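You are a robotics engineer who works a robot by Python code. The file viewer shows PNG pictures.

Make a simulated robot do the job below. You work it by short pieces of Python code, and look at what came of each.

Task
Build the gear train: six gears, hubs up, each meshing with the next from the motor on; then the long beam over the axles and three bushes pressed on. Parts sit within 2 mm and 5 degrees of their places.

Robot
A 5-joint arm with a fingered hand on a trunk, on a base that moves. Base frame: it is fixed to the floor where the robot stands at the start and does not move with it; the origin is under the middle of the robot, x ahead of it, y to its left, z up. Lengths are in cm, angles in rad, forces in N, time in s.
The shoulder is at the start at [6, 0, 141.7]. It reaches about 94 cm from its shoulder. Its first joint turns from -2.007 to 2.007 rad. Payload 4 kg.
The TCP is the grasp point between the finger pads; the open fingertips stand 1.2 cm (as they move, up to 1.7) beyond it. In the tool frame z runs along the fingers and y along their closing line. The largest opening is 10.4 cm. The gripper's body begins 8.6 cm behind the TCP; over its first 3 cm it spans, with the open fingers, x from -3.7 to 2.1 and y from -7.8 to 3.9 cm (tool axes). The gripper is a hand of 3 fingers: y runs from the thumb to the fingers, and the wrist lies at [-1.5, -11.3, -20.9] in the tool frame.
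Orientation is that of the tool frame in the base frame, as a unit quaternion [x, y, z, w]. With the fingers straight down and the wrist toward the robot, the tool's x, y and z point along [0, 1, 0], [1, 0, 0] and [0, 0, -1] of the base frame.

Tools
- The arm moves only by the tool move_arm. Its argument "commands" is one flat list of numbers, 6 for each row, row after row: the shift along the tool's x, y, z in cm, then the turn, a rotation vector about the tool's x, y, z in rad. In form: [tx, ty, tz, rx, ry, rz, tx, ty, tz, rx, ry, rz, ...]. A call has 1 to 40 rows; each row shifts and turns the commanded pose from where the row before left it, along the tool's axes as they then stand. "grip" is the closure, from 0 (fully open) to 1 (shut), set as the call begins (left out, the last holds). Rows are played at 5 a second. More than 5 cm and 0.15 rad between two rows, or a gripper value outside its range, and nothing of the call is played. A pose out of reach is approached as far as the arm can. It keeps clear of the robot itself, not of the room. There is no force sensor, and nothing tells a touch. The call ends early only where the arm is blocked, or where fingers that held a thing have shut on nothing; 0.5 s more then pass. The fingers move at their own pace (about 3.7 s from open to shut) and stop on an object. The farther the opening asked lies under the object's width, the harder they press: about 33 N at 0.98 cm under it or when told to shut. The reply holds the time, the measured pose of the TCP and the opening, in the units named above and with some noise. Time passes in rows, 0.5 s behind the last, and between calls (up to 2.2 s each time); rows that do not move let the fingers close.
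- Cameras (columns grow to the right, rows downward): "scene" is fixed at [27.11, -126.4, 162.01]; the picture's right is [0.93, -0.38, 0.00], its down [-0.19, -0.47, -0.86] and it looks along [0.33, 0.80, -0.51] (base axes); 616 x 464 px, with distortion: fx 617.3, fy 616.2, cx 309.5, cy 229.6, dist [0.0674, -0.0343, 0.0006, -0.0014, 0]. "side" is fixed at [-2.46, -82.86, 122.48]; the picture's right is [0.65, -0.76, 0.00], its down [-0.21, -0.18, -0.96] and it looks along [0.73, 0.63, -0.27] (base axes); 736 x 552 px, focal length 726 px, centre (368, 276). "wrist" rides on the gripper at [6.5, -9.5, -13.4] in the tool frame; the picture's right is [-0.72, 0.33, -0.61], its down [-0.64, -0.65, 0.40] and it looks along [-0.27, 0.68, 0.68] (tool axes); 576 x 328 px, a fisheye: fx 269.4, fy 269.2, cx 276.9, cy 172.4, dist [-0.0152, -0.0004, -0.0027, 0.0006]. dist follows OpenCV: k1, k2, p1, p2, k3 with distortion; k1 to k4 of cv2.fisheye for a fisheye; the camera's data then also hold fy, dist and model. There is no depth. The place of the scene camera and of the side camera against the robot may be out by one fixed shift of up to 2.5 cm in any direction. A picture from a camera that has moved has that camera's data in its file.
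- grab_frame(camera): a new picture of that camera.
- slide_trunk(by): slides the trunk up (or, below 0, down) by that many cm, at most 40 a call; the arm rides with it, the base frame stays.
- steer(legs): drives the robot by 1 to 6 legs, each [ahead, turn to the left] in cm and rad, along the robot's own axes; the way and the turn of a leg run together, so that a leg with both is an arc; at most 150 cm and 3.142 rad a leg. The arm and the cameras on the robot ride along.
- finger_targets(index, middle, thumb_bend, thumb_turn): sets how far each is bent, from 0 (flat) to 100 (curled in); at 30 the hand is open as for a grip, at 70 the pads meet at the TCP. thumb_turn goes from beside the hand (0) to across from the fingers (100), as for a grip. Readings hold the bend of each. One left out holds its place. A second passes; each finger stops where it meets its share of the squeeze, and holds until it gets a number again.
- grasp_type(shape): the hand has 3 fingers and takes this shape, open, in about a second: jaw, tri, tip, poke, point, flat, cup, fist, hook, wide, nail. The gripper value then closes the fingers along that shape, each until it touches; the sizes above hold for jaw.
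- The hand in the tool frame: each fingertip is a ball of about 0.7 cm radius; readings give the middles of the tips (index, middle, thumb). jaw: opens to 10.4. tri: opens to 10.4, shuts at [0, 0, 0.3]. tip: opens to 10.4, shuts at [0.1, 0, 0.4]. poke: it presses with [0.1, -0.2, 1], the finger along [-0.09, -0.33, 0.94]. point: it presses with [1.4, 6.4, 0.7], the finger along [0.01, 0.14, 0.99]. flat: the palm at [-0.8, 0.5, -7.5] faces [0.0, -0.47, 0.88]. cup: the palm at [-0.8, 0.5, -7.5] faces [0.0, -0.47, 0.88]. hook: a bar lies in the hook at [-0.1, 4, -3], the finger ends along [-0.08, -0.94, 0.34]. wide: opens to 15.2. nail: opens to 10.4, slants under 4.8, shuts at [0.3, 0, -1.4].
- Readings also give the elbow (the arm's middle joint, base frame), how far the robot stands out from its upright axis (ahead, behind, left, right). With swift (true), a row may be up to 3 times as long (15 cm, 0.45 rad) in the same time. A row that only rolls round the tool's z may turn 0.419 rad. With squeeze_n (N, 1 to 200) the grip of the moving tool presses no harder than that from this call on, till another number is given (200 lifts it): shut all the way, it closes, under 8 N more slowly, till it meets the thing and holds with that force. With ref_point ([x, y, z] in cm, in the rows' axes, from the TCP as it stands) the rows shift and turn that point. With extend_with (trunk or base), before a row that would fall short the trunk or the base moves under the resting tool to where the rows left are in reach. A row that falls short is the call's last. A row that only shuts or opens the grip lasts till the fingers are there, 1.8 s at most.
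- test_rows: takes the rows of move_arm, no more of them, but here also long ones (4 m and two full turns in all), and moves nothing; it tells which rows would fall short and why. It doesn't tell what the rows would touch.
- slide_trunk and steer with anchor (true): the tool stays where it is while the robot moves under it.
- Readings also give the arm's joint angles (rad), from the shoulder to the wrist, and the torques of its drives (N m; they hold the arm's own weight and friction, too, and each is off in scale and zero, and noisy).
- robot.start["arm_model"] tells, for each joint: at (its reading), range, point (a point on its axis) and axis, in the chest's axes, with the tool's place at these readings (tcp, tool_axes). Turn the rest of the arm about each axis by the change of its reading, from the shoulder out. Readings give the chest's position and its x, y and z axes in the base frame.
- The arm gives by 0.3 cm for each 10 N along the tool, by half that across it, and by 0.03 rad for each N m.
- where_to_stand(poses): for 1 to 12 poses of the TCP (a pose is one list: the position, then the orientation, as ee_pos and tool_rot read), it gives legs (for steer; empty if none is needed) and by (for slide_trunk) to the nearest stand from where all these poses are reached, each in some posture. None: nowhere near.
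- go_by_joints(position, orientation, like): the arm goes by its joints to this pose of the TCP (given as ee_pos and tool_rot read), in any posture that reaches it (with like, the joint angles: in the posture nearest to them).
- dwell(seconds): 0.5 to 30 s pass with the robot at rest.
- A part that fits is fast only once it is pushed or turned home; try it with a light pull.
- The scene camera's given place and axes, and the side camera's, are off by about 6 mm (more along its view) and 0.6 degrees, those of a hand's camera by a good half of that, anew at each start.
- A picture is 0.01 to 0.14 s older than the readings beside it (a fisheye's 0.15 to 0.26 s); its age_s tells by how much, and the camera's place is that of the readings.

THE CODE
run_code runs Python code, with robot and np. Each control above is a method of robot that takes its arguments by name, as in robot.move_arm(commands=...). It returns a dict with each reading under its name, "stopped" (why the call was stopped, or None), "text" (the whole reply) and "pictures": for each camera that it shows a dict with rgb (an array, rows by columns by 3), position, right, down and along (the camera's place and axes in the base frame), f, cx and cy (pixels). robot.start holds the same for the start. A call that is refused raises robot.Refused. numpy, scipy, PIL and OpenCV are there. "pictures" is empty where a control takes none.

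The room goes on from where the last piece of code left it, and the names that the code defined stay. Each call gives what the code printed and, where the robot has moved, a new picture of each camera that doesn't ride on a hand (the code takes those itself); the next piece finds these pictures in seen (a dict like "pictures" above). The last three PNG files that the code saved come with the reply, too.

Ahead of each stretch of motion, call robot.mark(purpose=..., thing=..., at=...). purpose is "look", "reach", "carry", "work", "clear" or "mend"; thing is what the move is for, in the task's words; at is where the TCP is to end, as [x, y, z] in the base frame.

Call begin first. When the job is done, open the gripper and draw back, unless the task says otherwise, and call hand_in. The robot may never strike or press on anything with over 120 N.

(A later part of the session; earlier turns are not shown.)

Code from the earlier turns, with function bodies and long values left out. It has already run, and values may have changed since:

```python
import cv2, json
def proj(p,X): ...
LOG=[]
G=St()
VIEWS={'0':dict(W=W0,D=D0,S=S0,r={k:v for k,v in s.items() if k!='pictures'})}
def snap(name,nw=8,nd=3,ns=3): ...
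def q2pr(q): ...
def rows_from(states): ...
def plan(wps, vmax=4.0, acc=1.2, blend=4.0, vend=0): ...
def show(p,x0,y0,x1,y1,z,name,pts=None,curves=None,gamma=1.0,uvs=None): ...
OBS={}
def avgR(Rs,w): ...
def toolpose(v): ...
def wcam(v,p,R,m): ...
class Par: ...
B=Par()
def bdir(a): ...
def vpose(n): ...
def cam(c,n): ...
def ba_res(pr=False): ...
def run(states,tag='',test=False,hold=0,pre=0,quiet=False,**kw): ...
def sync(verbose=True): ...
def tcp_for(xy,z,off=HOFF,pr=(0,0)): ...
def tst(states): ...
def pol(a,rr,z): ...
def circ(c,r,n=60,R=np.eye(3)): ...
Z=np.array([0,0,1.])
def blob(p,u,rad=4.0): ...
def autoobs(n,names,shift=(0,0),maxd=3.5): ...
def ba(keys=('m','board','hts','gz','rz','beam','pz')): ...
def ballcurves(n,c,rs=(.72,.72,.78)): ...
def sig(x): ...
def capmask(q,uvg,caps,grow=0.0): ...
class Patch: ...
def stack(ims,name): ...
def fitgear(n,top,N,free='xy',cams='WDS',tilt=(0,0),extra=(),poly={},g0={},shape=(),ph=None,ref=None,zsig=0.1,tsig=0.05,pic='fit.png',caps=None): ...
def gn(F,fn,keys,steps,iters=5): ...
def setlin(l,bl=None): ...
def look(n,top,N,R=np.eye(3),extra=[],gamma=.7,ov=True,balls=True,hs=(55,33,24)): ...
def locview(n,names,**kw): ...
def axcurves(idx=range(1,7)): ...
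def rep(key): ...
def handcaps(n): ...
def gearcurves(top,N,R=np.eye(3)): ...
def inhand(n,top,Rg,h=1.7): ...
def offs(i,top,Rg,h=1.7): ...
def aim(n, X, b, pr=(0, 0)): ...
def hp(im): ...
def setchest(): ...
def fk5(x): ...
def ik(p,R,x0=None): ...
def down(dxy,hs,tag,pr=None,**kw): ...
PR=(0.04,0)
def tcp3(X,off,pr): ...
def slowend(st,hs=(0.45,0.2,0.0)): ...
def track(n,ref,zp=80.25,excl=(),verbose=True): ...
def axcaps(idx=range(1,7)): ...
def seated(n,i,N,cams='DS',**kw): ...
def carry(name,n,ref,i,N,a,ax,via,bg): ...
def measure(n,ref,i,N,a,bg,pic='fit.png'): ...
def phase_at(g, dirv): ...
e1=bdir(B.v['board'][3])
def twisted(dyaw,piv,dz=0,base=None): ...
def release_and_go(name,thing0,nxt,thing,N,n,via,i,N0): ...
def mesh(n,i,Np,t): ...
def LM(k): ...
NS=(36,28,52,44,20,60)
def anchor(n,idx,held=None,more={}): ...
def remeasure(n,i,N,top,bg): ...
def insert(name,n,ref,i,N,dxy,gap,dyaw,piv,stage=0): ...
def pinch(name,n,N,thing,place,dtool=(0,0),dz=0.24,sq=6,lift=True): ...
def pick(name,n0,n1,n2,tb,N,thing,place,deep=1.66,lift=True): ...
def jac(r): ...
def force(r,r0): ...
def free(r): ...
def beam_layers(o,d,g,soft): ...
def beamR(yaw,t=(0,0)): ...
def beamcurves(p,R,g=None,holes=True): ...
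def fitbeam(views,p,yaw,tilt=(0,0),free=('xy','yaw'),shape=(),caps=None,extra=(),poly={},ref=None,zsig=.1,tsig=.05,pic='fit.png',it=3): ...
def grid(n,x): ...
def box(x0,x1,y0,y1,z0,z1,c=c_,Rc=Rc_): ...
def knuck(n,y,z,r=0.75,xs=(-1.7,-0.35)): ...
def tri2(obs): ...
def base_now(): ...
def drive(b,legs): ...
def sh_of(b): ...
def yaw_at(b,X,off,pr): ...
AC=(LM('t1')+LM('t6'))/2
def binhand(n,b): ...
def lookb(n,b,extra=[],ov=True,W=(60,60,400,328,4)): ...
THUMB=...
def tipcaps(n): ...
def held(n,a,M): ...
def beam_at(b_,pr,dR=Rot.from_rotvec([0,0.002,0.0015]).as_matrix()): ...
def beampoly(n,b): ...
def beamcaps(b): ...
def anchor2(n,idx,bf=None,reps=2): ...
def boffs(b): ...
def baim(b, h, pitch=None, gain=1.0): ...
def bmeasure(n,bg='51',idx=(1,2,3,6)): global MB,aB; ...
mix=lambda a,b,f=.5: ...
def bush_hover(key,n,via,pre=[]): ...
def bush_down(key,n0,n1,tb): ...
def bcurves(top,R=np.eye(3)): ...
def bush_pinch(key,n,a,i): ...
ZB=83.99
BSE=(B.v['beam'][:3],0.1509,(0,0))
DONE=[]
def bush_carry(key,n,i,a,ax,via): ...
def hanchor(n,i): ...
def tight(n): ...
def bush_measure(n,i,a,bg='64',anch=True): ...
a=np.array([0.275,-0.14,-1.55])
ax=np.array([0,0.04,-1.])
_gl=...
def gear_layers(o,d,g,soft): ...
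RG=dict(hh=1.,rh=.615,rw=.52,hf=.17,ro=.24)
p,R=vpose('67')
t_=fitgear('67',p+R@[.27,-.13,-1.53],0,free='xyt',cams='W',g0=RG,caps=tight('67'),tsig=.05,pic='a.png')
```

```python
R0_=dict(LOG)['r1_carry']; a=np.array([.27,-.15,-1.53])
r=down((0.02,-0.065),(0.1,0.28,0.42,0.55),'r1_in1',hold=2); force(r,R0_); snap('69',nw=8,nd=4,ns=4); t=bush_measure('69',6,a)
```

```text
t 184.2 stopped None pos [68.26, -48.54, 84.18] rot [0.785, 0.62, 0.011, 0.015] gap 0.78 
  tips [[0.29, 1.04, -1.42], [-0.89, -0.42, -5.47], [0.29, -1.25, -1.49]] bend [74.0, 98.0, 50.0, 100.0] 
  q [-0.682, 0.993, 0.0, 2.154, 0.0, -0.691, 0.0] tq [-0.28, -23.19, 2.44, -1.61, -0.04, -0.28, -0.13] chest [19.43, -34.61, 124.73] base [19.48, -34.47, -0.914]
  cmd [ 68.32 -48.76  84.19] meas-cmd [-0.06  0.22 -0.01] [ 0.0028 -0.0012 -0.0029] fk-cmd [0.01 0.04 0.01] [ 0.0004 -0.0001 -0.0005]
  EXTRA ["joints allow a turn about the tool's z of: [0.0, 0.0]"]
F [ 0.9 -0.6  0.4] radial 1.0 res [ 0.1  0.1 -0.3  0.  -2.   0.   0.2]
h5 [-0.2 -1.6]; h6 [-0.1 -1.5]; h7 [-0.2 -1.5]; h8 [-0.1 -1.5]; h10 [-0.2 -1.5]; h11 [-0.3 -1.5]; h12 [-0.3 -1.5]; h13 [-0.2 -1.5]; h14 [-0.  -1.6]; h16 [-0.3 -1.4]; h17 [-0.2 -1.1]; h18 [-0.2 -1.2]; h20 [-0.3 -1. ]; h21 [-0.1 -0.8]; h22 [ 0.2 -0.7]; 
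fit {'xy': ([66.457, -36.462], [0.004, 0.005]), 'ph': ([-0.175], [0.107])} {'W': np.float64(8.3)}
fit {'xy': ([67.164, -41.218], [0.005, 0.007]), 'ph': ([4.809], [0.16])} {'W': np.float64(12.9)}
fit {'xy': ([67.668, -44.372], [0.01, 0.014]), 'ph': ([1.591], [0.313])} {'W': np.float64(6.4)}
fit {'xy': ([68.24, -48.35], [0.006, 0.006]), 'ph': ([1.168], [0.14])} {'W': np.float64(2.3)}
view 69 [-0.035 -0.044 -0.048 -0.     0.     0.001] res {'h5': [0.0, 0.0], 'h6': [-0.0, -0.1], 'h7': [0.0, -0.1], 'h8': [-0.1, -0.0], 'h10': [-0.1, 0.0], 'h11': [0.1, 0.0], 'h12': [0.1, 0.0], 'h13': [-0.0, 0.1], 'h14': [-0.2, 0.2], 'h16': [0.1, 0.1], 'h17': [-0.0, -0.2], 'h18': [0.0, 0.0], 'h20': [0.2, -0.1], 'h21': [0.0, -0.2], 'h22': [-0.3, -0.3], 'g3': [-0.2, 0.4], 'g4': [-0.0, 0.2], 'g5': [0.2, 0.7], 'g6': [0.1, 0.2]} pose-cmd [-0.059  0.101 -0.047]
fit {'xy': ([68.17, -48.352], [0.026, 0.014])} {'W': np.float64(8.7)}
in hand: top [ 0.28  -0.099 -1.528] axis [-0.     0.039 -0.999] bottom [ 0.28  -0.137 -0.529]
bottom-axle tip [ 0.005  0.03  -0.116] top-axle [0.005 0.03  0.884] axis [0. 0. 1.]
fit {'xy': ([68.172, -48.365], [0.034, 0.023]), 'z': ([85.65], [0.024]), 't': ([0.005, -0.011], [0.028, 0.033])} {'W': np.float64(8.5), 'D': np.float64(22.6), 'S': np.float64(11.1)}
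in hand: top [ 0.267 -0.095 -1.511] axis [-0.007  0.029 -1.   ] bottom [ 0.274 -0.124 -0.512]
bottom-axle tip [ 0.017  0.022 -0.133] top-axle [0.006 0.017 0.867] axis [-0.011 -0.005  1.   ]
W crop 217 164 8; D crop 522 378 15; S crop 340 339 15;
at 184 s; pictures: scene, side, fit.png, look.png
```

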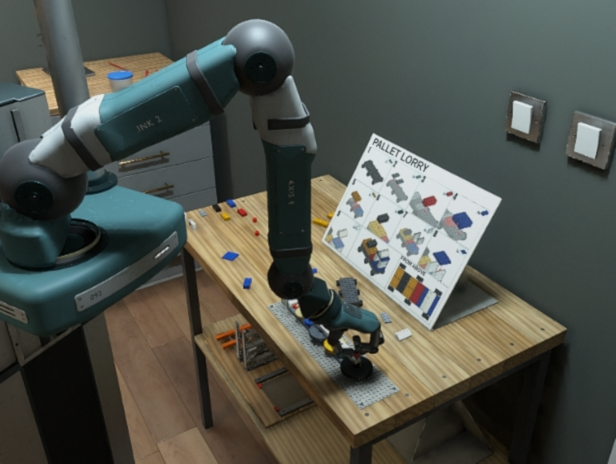

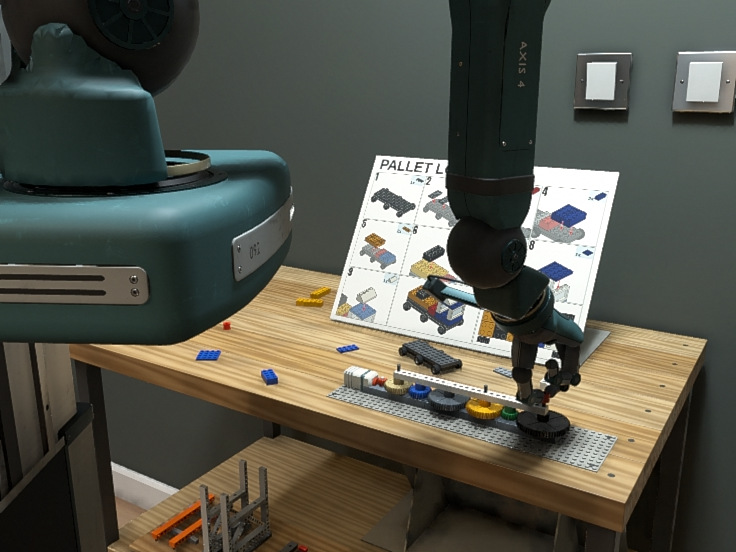

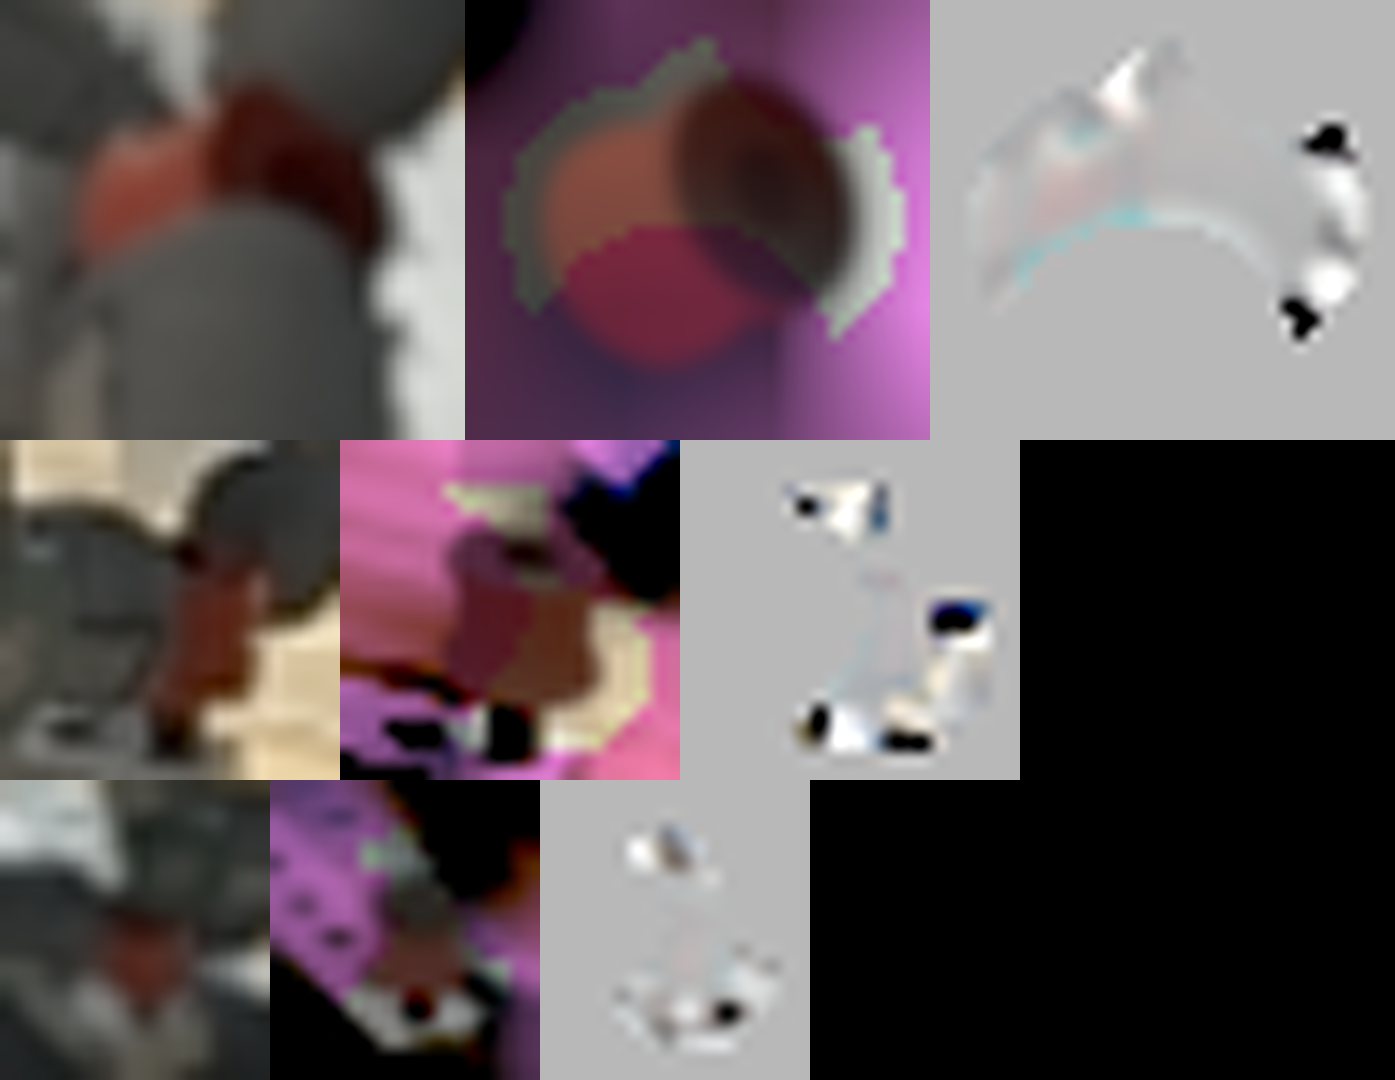

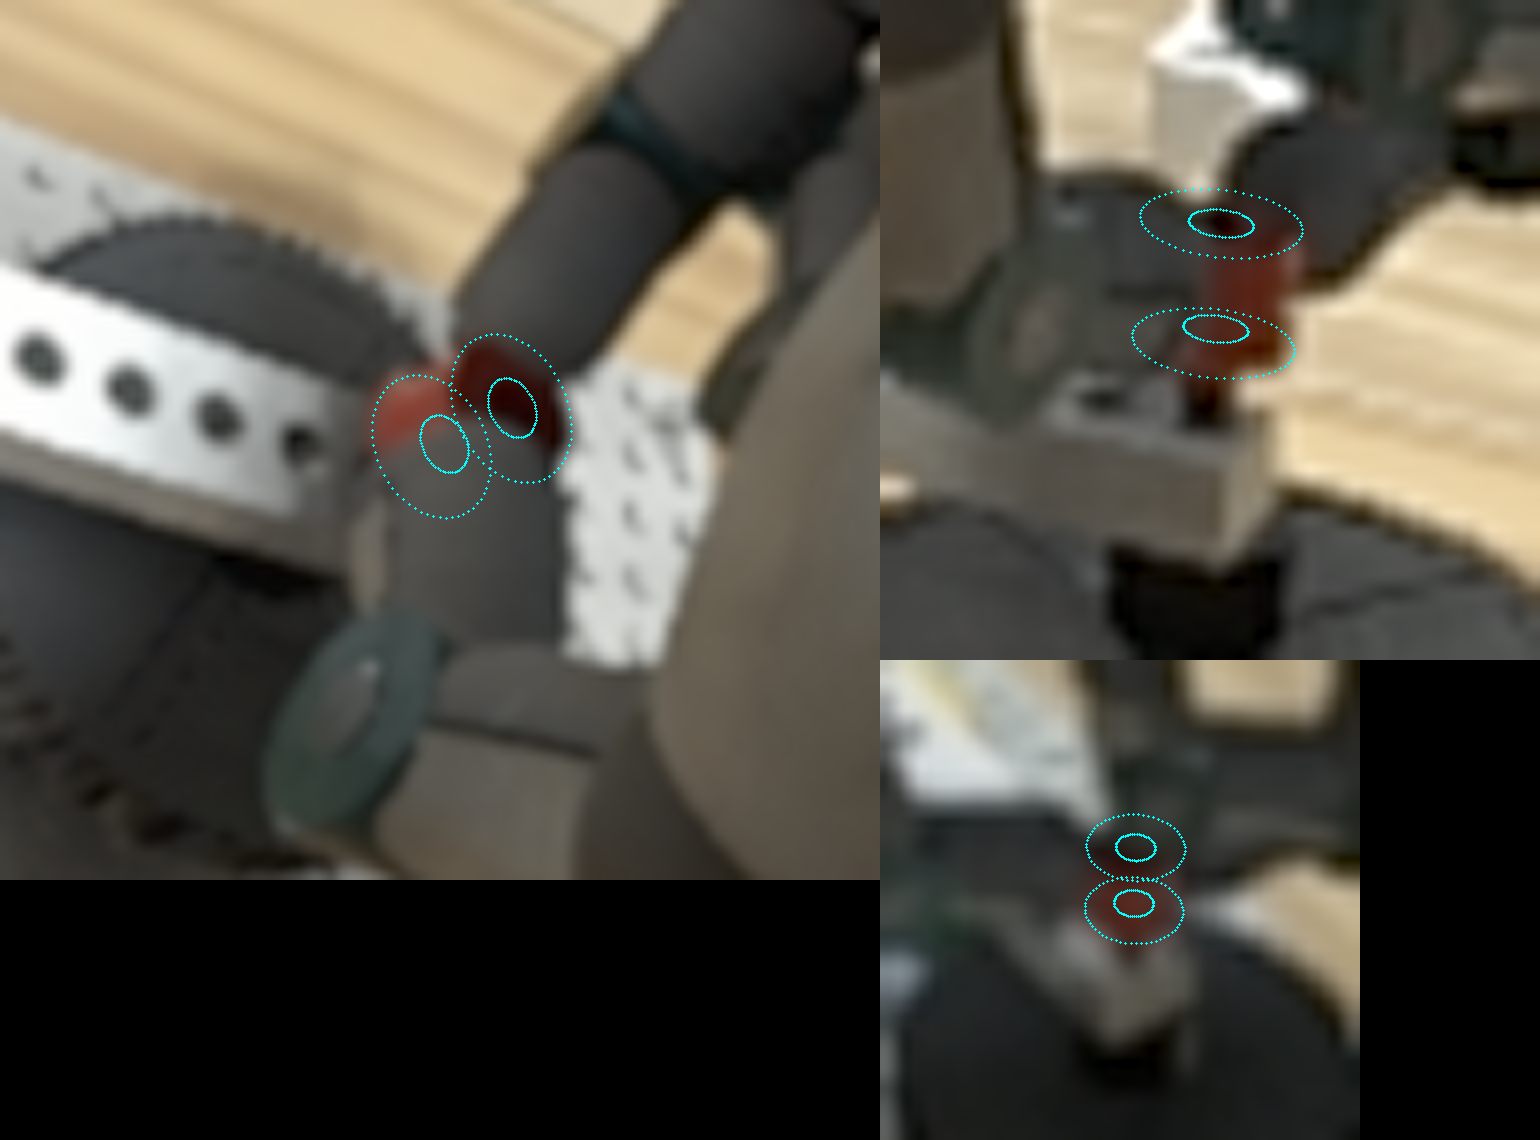

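```python
robot.mark(purpose='work',thing='bush',at=(G.p-Z*0.9).tolist())
r=down((0.02,0),(0.12,0.26,0.40,0.54,0.68),'r1_press1',grip=1.0,squeeze_n=14,hold=1); force(r,R0_); snap('70',nw=8,nd=4,ns=4); t=bush_measure('70',6,a)
```

```text
t 185.5 stopped None pos [68.35, -48.72, 83.52] rot [0.785, 0.619, 0.011, 0.017] gap 0.69 
  tips [[0.38, 0.92, -1.35], [-0.87, -0.26, -5.82], [0.29, -1.25, -1.49]] bend [75.0, 100.0, 50.0, 100.0] 
  q [-0.681, 1.012, 0.0, 2.142, 0.0, -0.698, -0.002] tq [-0.57, -22.75, 2.62, -1.66, -0.02, -0.32, -0.12] chest [19.41, -34.6, 124.74] base [19.48, -34.47, -0.914]
  cmd [ 68.34 -48.76  83.51] meas-cmd [0.01 0.04 0.01] [-0.0003 -0.0037 -0.0013] fk-cmd [-0.   -0.02  0.1 ] [ 0.0002 -0.0013 -0.0009]
  EXTRA ["joints allow a turn about the tool's z of: [0.0, 0.0]"]
F [ 0.3 -1.1  1. ] radial 0.5 res [-0.1  0.7  0.9  0.4 -1.  -0.3 -0.1]
h5 [ 1.1 -1.3]; h6 [ 1.2 -1.3]; h7 [ 1.3 -1.4]; h8 [ 1.3 -1.4]; h10 [ 1.2 -1.4]; h11 [ 1.2 -1.2]; h12 [ 1.3 -1.2]; h13 [ 1.2 -1.4]; h14 [ 1.3 -1.4]; h16 [ 1.1 -1.3]; h17 [ 1.  -1.1]; h18 [ 0.8 -1.3]; h20 [ 0.9 -1. ]; h21 [ 0.9 -1. ]; h22 [ 1.1 -1. ]; 
fit {'xy': ([66.494, -36.539], [0.004, 0.004]), 'ph': ([-0.18], [0.097])} {'W': np.float64(8.2)}
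fit {'xy': ([67.205, -41.289], [0.005, 0.007]), 'ph': ([4.793], [0.154])} {'W': np.float64(13.2)}
fit {'xy': ([67.703, -44.437], [0.01, 0.013]), 'ph': ([1.78], [0.282])} {'W': np.float64(6.5)}
fit {'xy': ([68.269, -48.41], [0.005, 0.006]), 'ph': ([1.378], [0.158])} {'W': np.float64(2.5)}
view 70 [-0.079  0.026 -0.03  -0.     0.     0.001] res {'h5': [0.1, -0.0], 'h6': [0.0, -0.0], 'h7': [-0.0, 0.1], 'h8': [-0.0, 0.0], 'h10': [0.0, 0.0], 'h11': [0.0, -0.1], 'h12': [-0.1, -0.1], 'h13': [-0.0, 0.1], 'h14': [-0.1, 0.2], 'h16': [-0.0, 0.1], 'h17': [0.1, -0.1], 'h18': [0.2, 0.1], 'h20': [0.1, -0.1], 'h21': [0.0, -0.2], 'h22': [-0.3, -0.1], 'g3': [-0.3, 0.4], 'g4': [-0.1, 0.3], 'g5': [0.2, 0.7], 'g6': [0.2, 0.2]} pose-cmd [-0.046  0.033  0.064]
fit {'xy': ([68.173, -48.374], [0.022, 0.012])} {'W': np.float64(5.9)}
in hand: top [ 0.315 -0.138 -1.53 ] axis [-0.001  0.04  -0.999] bottom [ 0.316 -0.178 -0.53 ]
bottom-axle tip [ 0.007  0.008 -0.686] top-axle [0.007 0.008 0.314] axis [0. 0. 1.]
fit {'xy': ([68.166, -48.435], [0.036, 0.027]), 'z': ([85.047], [0.03]), 't': ([0.054, -0.027], [0.03, 0.034])} {'W': np.float64(6.1), 'D': np.float64(26.0), 'S': np.float64(6.5)}
in hand: top [ 0.254 -0.132 -1.479] axis [-0.06   0.027 -0.998] bottom [ 0.314 -0.159 -0.482]
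bottom-axle tip [ 0.027  0.001 -0.734] top-axle [ 0.    -0.053  0.264] axis [-0.026 -0.054  0.998]
W crop 216 165 8; D crop 522 383 15; S crop 340 342 15;
at 186 s; pictures: scene, side, fit.png, look.png
```

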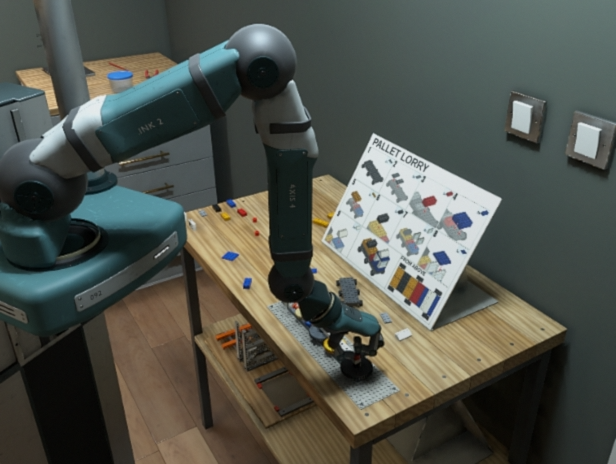

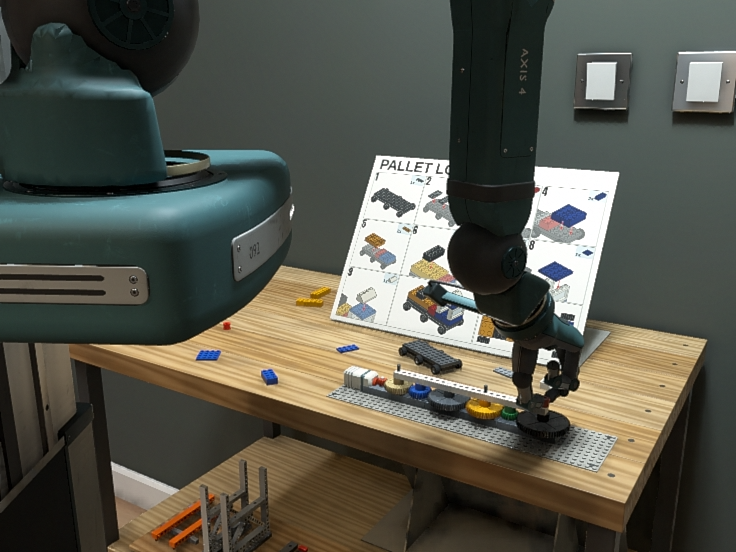

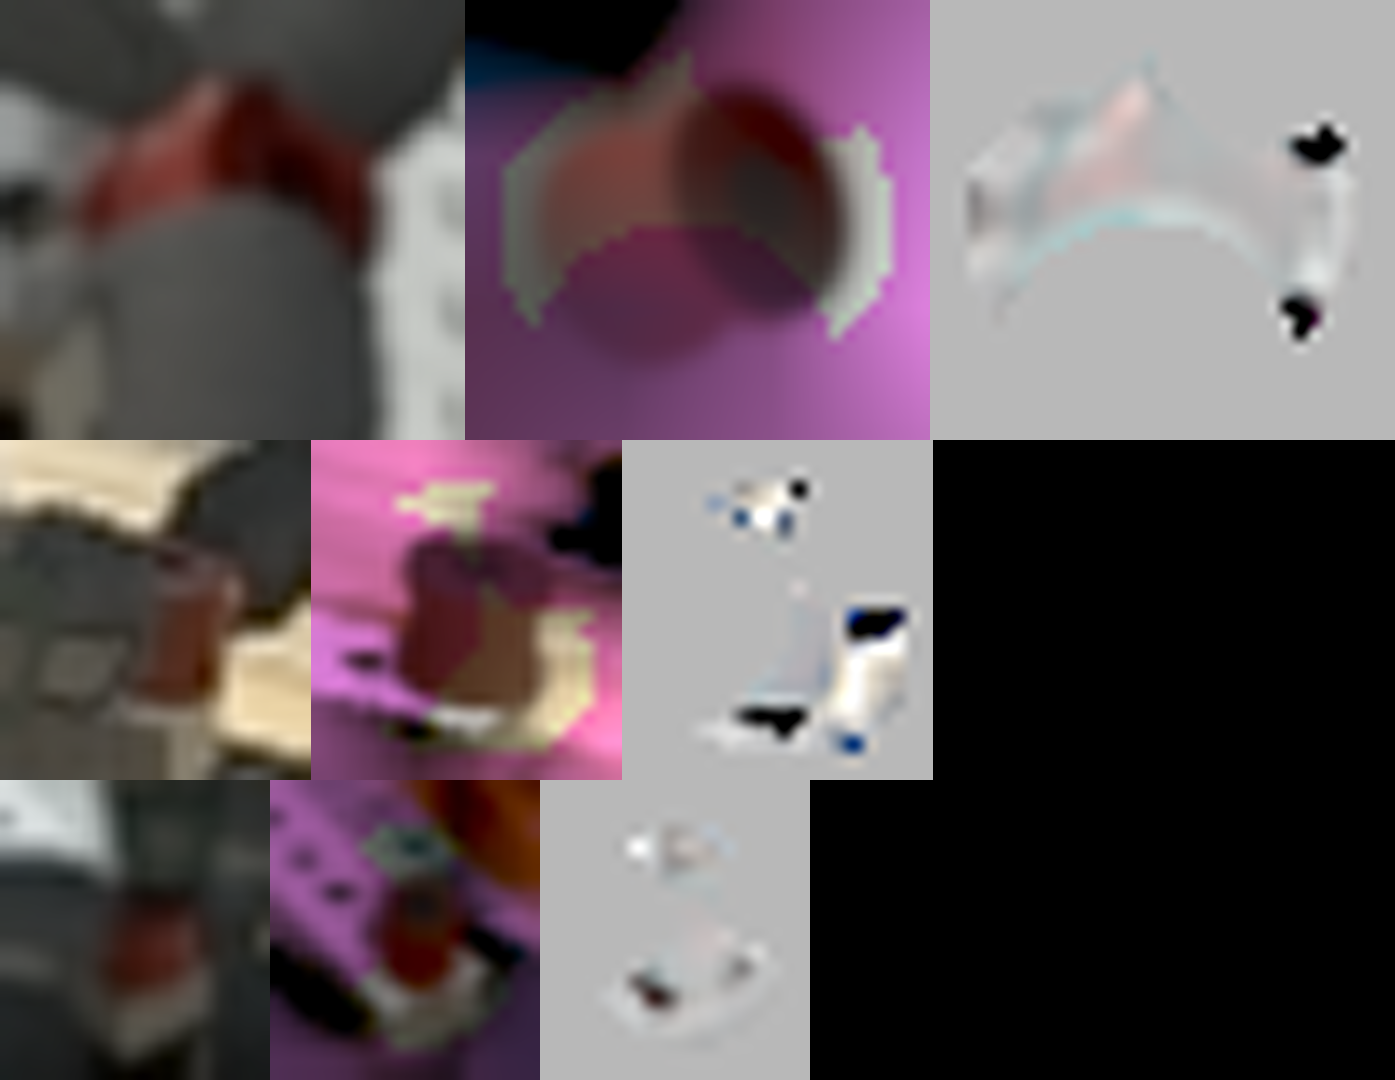

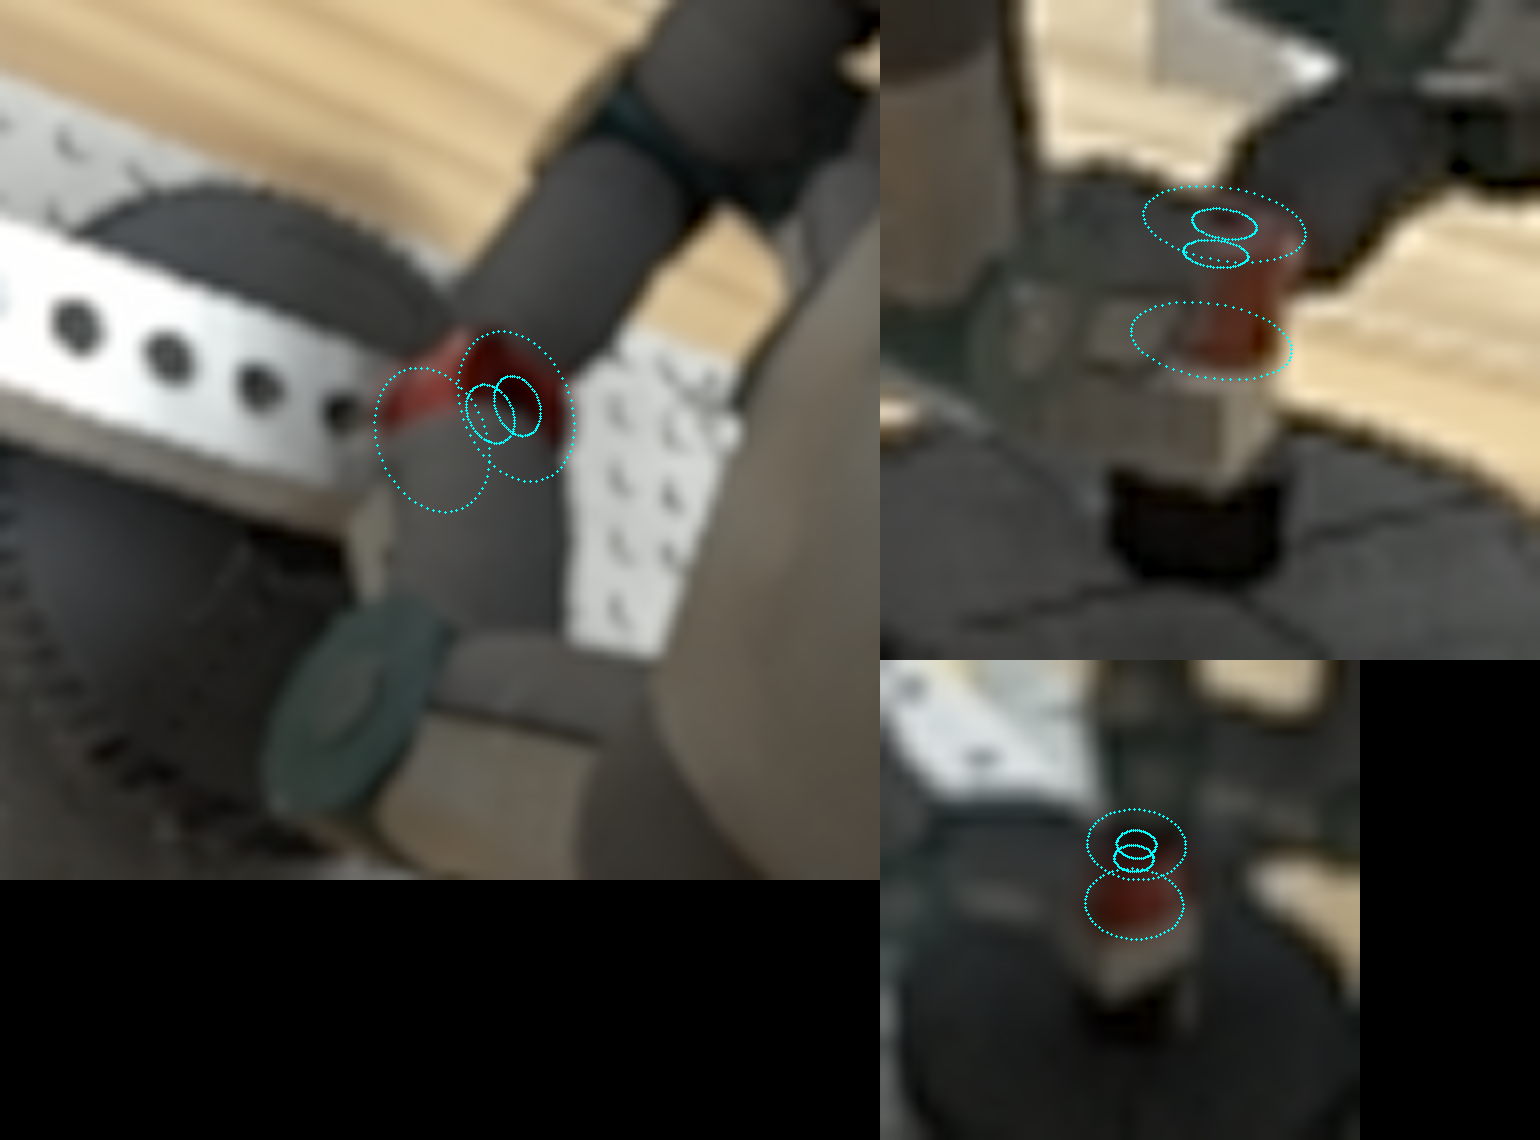

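```python
z0=G.p[2]
r=down((0,0),(0.15,0.3,0.45,0.55),'r1_press2',hold=2); force(r,R0_); snap('71',nw=8,nd=4,ns=4); t=bush_measure('71',6,a)
```

```text
t 186.8 stopped None pos [68.37, -48.7, 83.31] rot [0.786, 0.618, 0.013, 0.017] gap 0.78 
  tips [[0.41, 0.97, -1.4], [-0.87, -0.26, -5.82], [0.26, -1.31, -1.61]] bend [75.0, 100.0, 50.0, 100.0] 
  q [-0.682, 1.021, 0.0, 2.136, 0.0, -0.702, 0.0] tq [-1.36, -17.34, 2.41, -0.92, -0.04, 0.63, -0.13] chest [19.38, -34.53, 124.82] base [19.48, -34.47, -0.914]
  cmd [ 68.34 -48.76  82.96] meas-cmd [0.03 0.06 0.35] [-0.0028 -0.0006  0.0016] fk-cmd [0.05 0.09 0.49] [-0.0014  0.0002 -0.0001]
  EXTRA ["joints allow a turn about the tool's z of: [0.0, 0.0]"]
F [-2.4 -2.5 12.7] radial -1.9 res [ 0.4  2.2 -0.5  1.1 -2.  -0.8  0.7]
h5 [ 0.9 -1.8]; h6 [ 1.1 -1.8]; h7 [ 1.1 -1.9]; h8 [ 1.1 -1.8]; h10 [ 1.2 -1.7]; h11 [ 1.2 -1.7]; h12 [ 1.1 -1.6]; h13 [ 1.2 -1.6]; h14 [ 1.4 -1.5]; h16 [ 1.2 -1.5]; h17 [ 1.3 -1.2]; h18 [ 1.2 -1.5]; h20 [ 1.3 -1.2]; h21 [ 1.3 -1. ]; h22 [ 1.9 -0.7]; 
fit {'xy': ([66.501, -36.526], [0.004, 0.004]), 'ph': ([-0.271], [0.099])} {'W': np.float64(8.5)}
fit {'xy': ([67.21, -41.289], [0.005, 0.007]), 'ph': ([4.8], [0.153])} {'W': np.float64(13.6)}
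fit {'xy': ([67.705, -44.462], [0.01, 0.014]), 'ph': ([1.837], [0.318])} {'W': np.float64(6.6)}
fit {'xy': ([68.279, -48.421], [0.006, 0.006]), 'ph': ([0.849], [0.16])} {'W': np.float64(2.7)}
view 71 [-0.058  0.024 -0.084 -0.     0.     0.001] res {'h5': [0.0, -0.0], 'h6': [-0.1, -0.1], 'h7': [-0.0, 0.1], 'h8': [-0.1, 0.0], 'h10': [-0.0, -0.0], 'h11': [0.0, 0.1], 'h12': [0.1, 0.0], 'h13': [0.0, 0.0], 'h14': [-0.1, 0.0], 'h16': [0.1, 0.1], 'h17': [-0.0, -0.2], 'h18': [0.1, 0.2], 'h20': [0.0, -0.1], 'h21': [-0.0, -0.2], 'h22': [-0.7, -0.4], 'g3': [-0.3, 0.3], 'g4': [-0.0, 0.3], 'g5': [0.1, 0.5], 'g6': [0.4, 0.3]} pose-cmd [-0.043  0.068  0.369]
fit {'xy': ([68.31, -48.463], [0.022, 0.011])} {'W': np.float64(7.2)}
in hand: top [ 0.228  0.024 -1.523] axis [ 0.     0.042 -0.999] bottom [ 0.228 -0.018 -0.524]
bottom-axle tip [ 0.144 -0.081 -0.931] top-axle [ 0.144 -0.081  0.069] axis [0. 0. 1.]
fit {'xy': ([68.174, -48.408], [0.036, 0.027]), 'z': ([84.941], [0.023]), 't': ([0.034, -0.032], [0.033, 0.034])} {'W': np.float64(8.0), 'D': np.float64(20.1), 'S': np.float64(5.5)}
in hand: top [ 0.25  -0.116 -1.618] axis [-0.04   0.019 -0.999] bottom [ 0.29  -0.135 -0.619]
bottom-axle tip [ 0.041  0.008 -0.841] top-axle [ 0.009 -0.026  0.158] axis [-0.032 -0.034  0.999]
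W crop 218 164 8; D crop 522 383 15; S crop 340 342 15;
at 187 s; pictures: scene, side, fit.png, look.png
```

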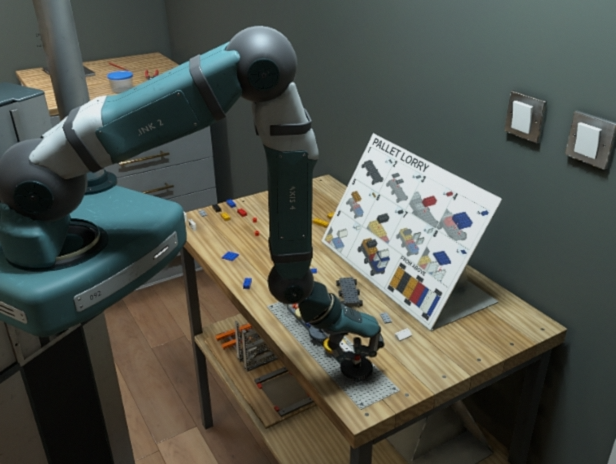

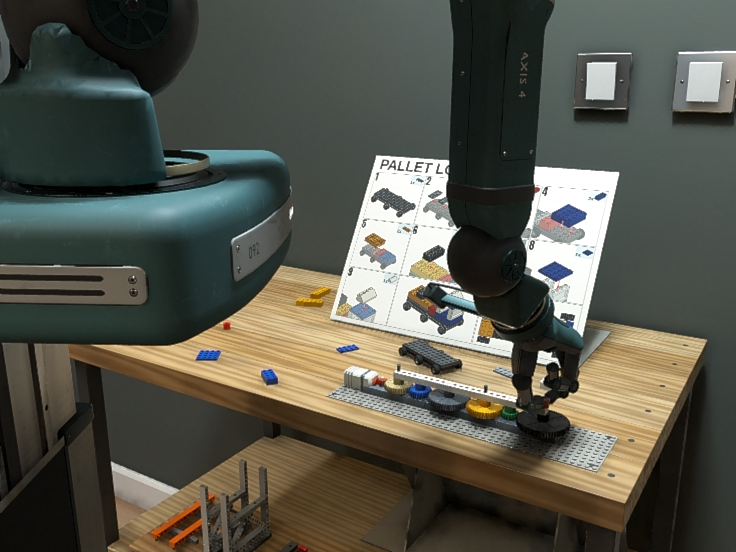

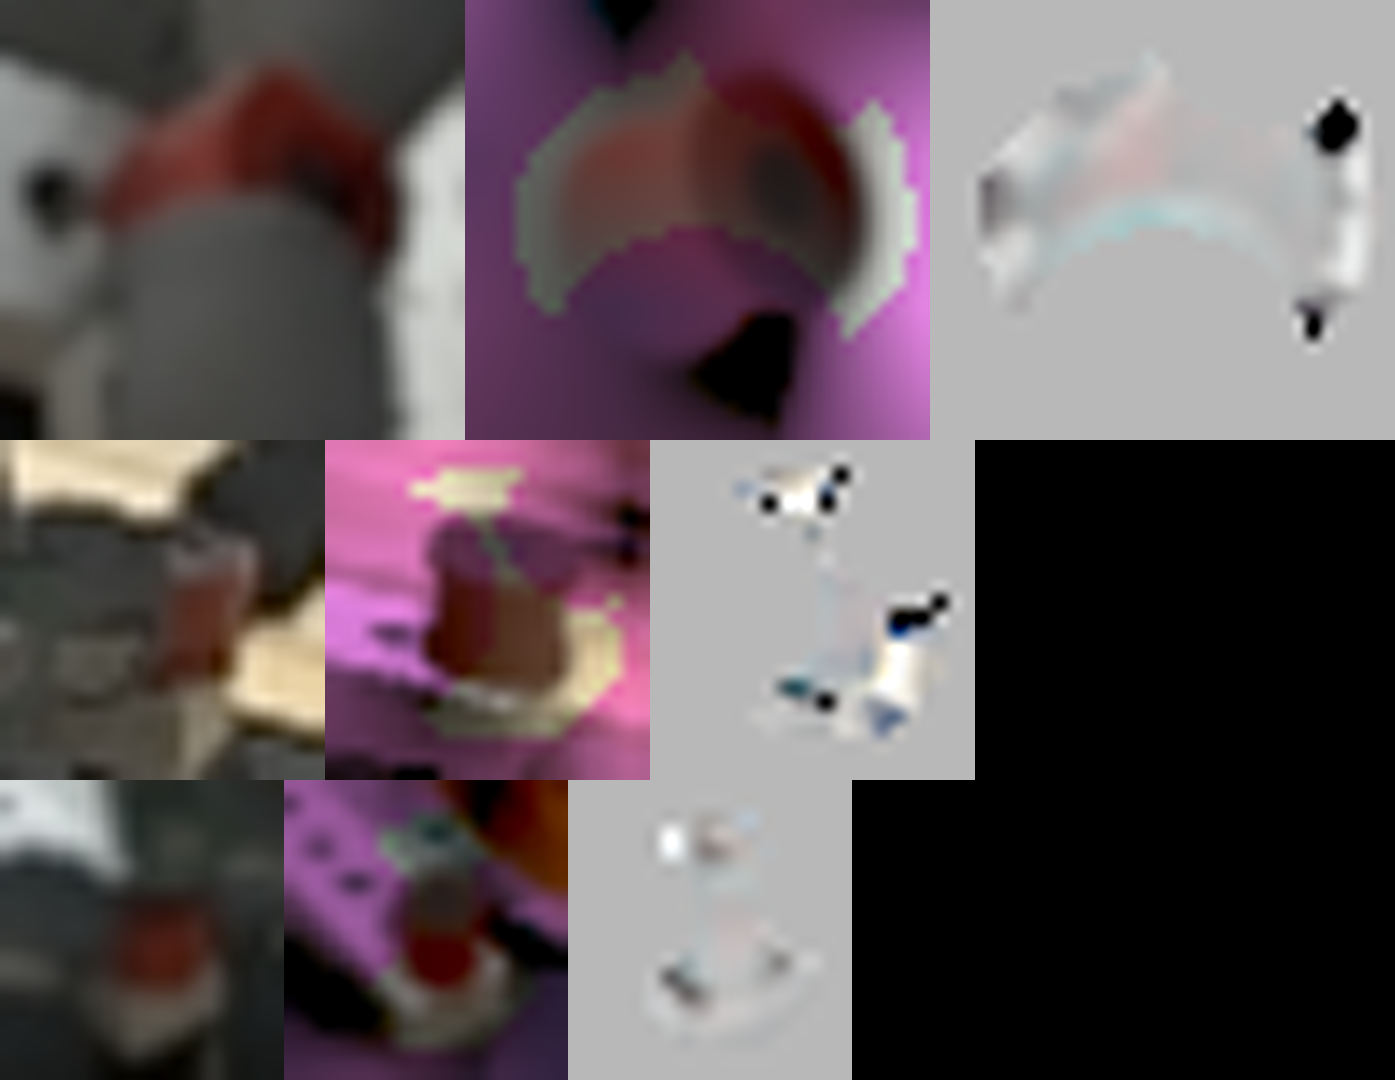

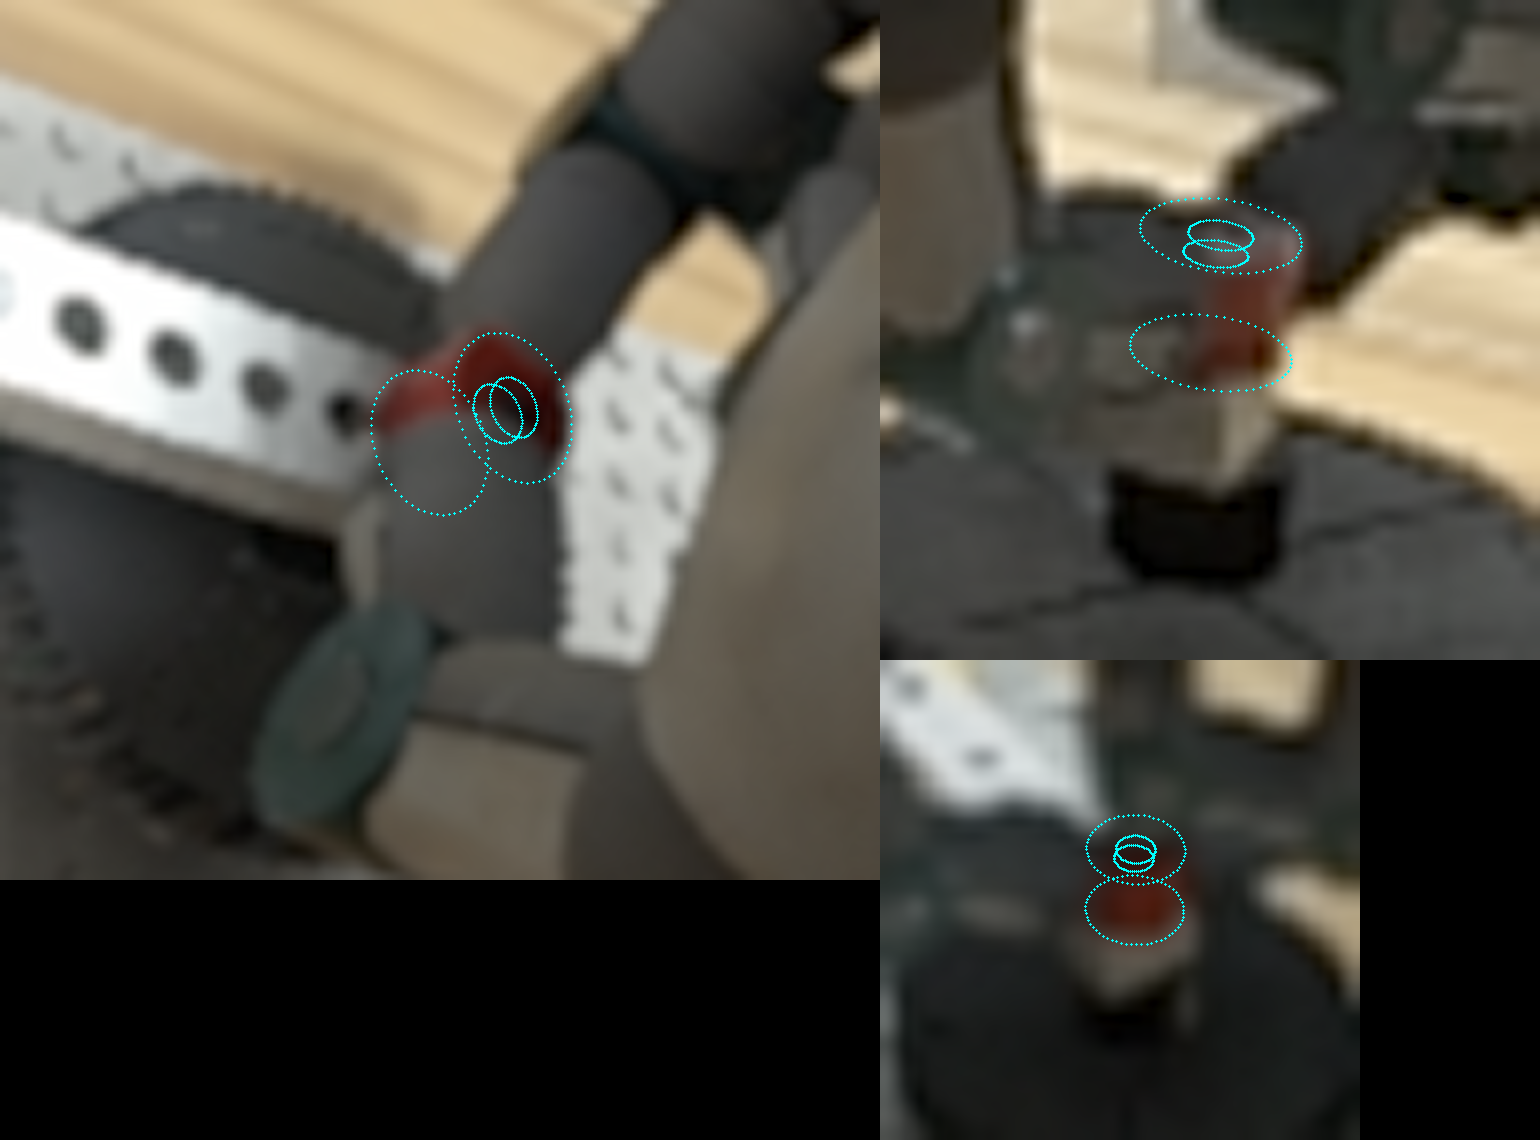

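```python
r=down((0,0),(-0.3,-0.5,-0.62),'r1_pull',hold=2); force(r,R0_); snap('72',nw=8,nd=4,ns=4); t=bush_measure('72',6,np.array([.27,-.13,-1.58]))
```

```text
t 188.1 stopped None pos [68.37, -48.76, 83.6] rot [0.785, 0.619, 0.012, 0.015] gap 0.66 
  tips [[0.4, 1.04, -1.3], [-0.87, -0.26, -5.82], [0.32, -1.18, -1.52]] bend [75.0, 100.0, 50.0, 100.0] 
  q [-0.682, 1.012, 0.0, 2.142, 0.0, -0.698, 0.0] tq [-0.44, -23.45, 2.53, -1.24, -0.04, -0.43, -0.08] chest [19.46, -34.7, 124.7] base [19.48, -34.47, -0.914]
  cmd [ 68.34 -48.76  83.58] meas-cmd [0.03 0.   0.02] [ 0.0016  0.0003 -0.0012] fk-cmd [ 0.05 -0.05 -0.02] [ 0.0005  0.0001 -0.0004]
  EXTRA ["joints allow a turn about the tool's z of: [0.0, 0.0]"]
F [ 2.  -1.5 -2.8] radial 2.3 res [ 0.7  1.2  0.3  0.5 -2.  -0.3  1.1]
h5 [ 2.  -1.4]; h6 [ 2.  -1.4]; h7 [ 2.1 -1.4]; h8 [ 2.2 -1.4]; h10 [ 2.3 -1.3]; h11 [ 2.4 -1.1]; h12 [ 2.4 -1.1]; h13 [ 2.4 -1.2]; h14 [ 2.4 -1.4]; h16 [ 2.5 -1.1]; h17 [ 2.2 -0.9]; h18 [ 2.1 -1.2]; h20 [ 2.1 -0.9]; h21 [ 2.1 -0.8]; h22 [ 3.1 -0.3]; 
fit {'xy': ([66.518, -36.591], [0.004, 0.005]), 'ph': ([-0.237], [0.101])} {'W': np.float64(8.4)}
fit {'xy': ([67.231, -41.35], [0.005, 0.007]), 'ph': ([4.813], [0.156])} {'W': np.float64(12.9)}
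fit {'xy': ([67.735, -44.5], [0.01, 0.013]), 'ph': ([1.974], [0.283])} {'W': np.float64(5.7)}
fit {'xy': ([68.3, -48.489], [0.006, 0.006]), 'ph': ([1.002], [0.165])} {'W': np.float64(2.6)}
view 72 [-0.08   0.087 -0.07  -0.     0.     0.001] res {'h5': [-0.1, -0.0], 'h6': [0.0, -0.0], 'h7': [0.0, 0.0], 'h8': [0.0, 0.1], 'h10': [0.0, 0.0], 'h11': [-0.0, -0.1], 'h12': [-0.0, -0.1], 'h13': [-0.0, 0.0], 'h14': [-0.1, 0.3], 'h16': [-0.1, 0.0], 'h17': [0.1, -0.1], 'h18': [0.2, 0.2], 'h20': [0.1, -0.1], 'h21': [0.0, -0.1], 'h22': [-1.1, -0.6], 'g3': [-0.3, 0.3], 'g4': [-0.1, 0.4], 'g5': [0.3, 0.9], 'g6': [0.2, 0.3]} pose-cmd [-0.051  0.087 -0.075]
fit {'xy': ([68.163, -48.302], [0.038, 0.017])} {'W': np.float64(9.3)}
in hand: top [ 0.333 -0.145 -1.581] axis [ 0.     0.039 -0.999] bottom [ 0.333 -0.184 -0.581]
bottom-axle tip [-0.002  0.08  -0.704] top-axle [-0.002  0.08   0.296] axis [0. 0. 1.]
fit {'xy': ([68.071, -48.406], [0.045, 0.03]), 'z': ([84.977], [0.026]), 't': ([0.039, -0.028], [0.034, 0.036])} {'W': np.float64(9.7), 'D': np.float64(18.2), 'S': np.float64(6.1)}
in hand: top [ 0.21  -0.214 -1.481] axis [-0.044  0.021 -0.999] bottom [ 0.255 -0.235 -0.483]
bottom-axle tip [-0.066  0.015 -0.805] top-axle [-0.094 -0.024  0.194] axis [-0.028 -0.039  0.999]
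W crop 216 166 8; D crop 521 383 15; S crop 340 342 15;
at 188 s; pictures: scene, side, fit.png, look.png
```

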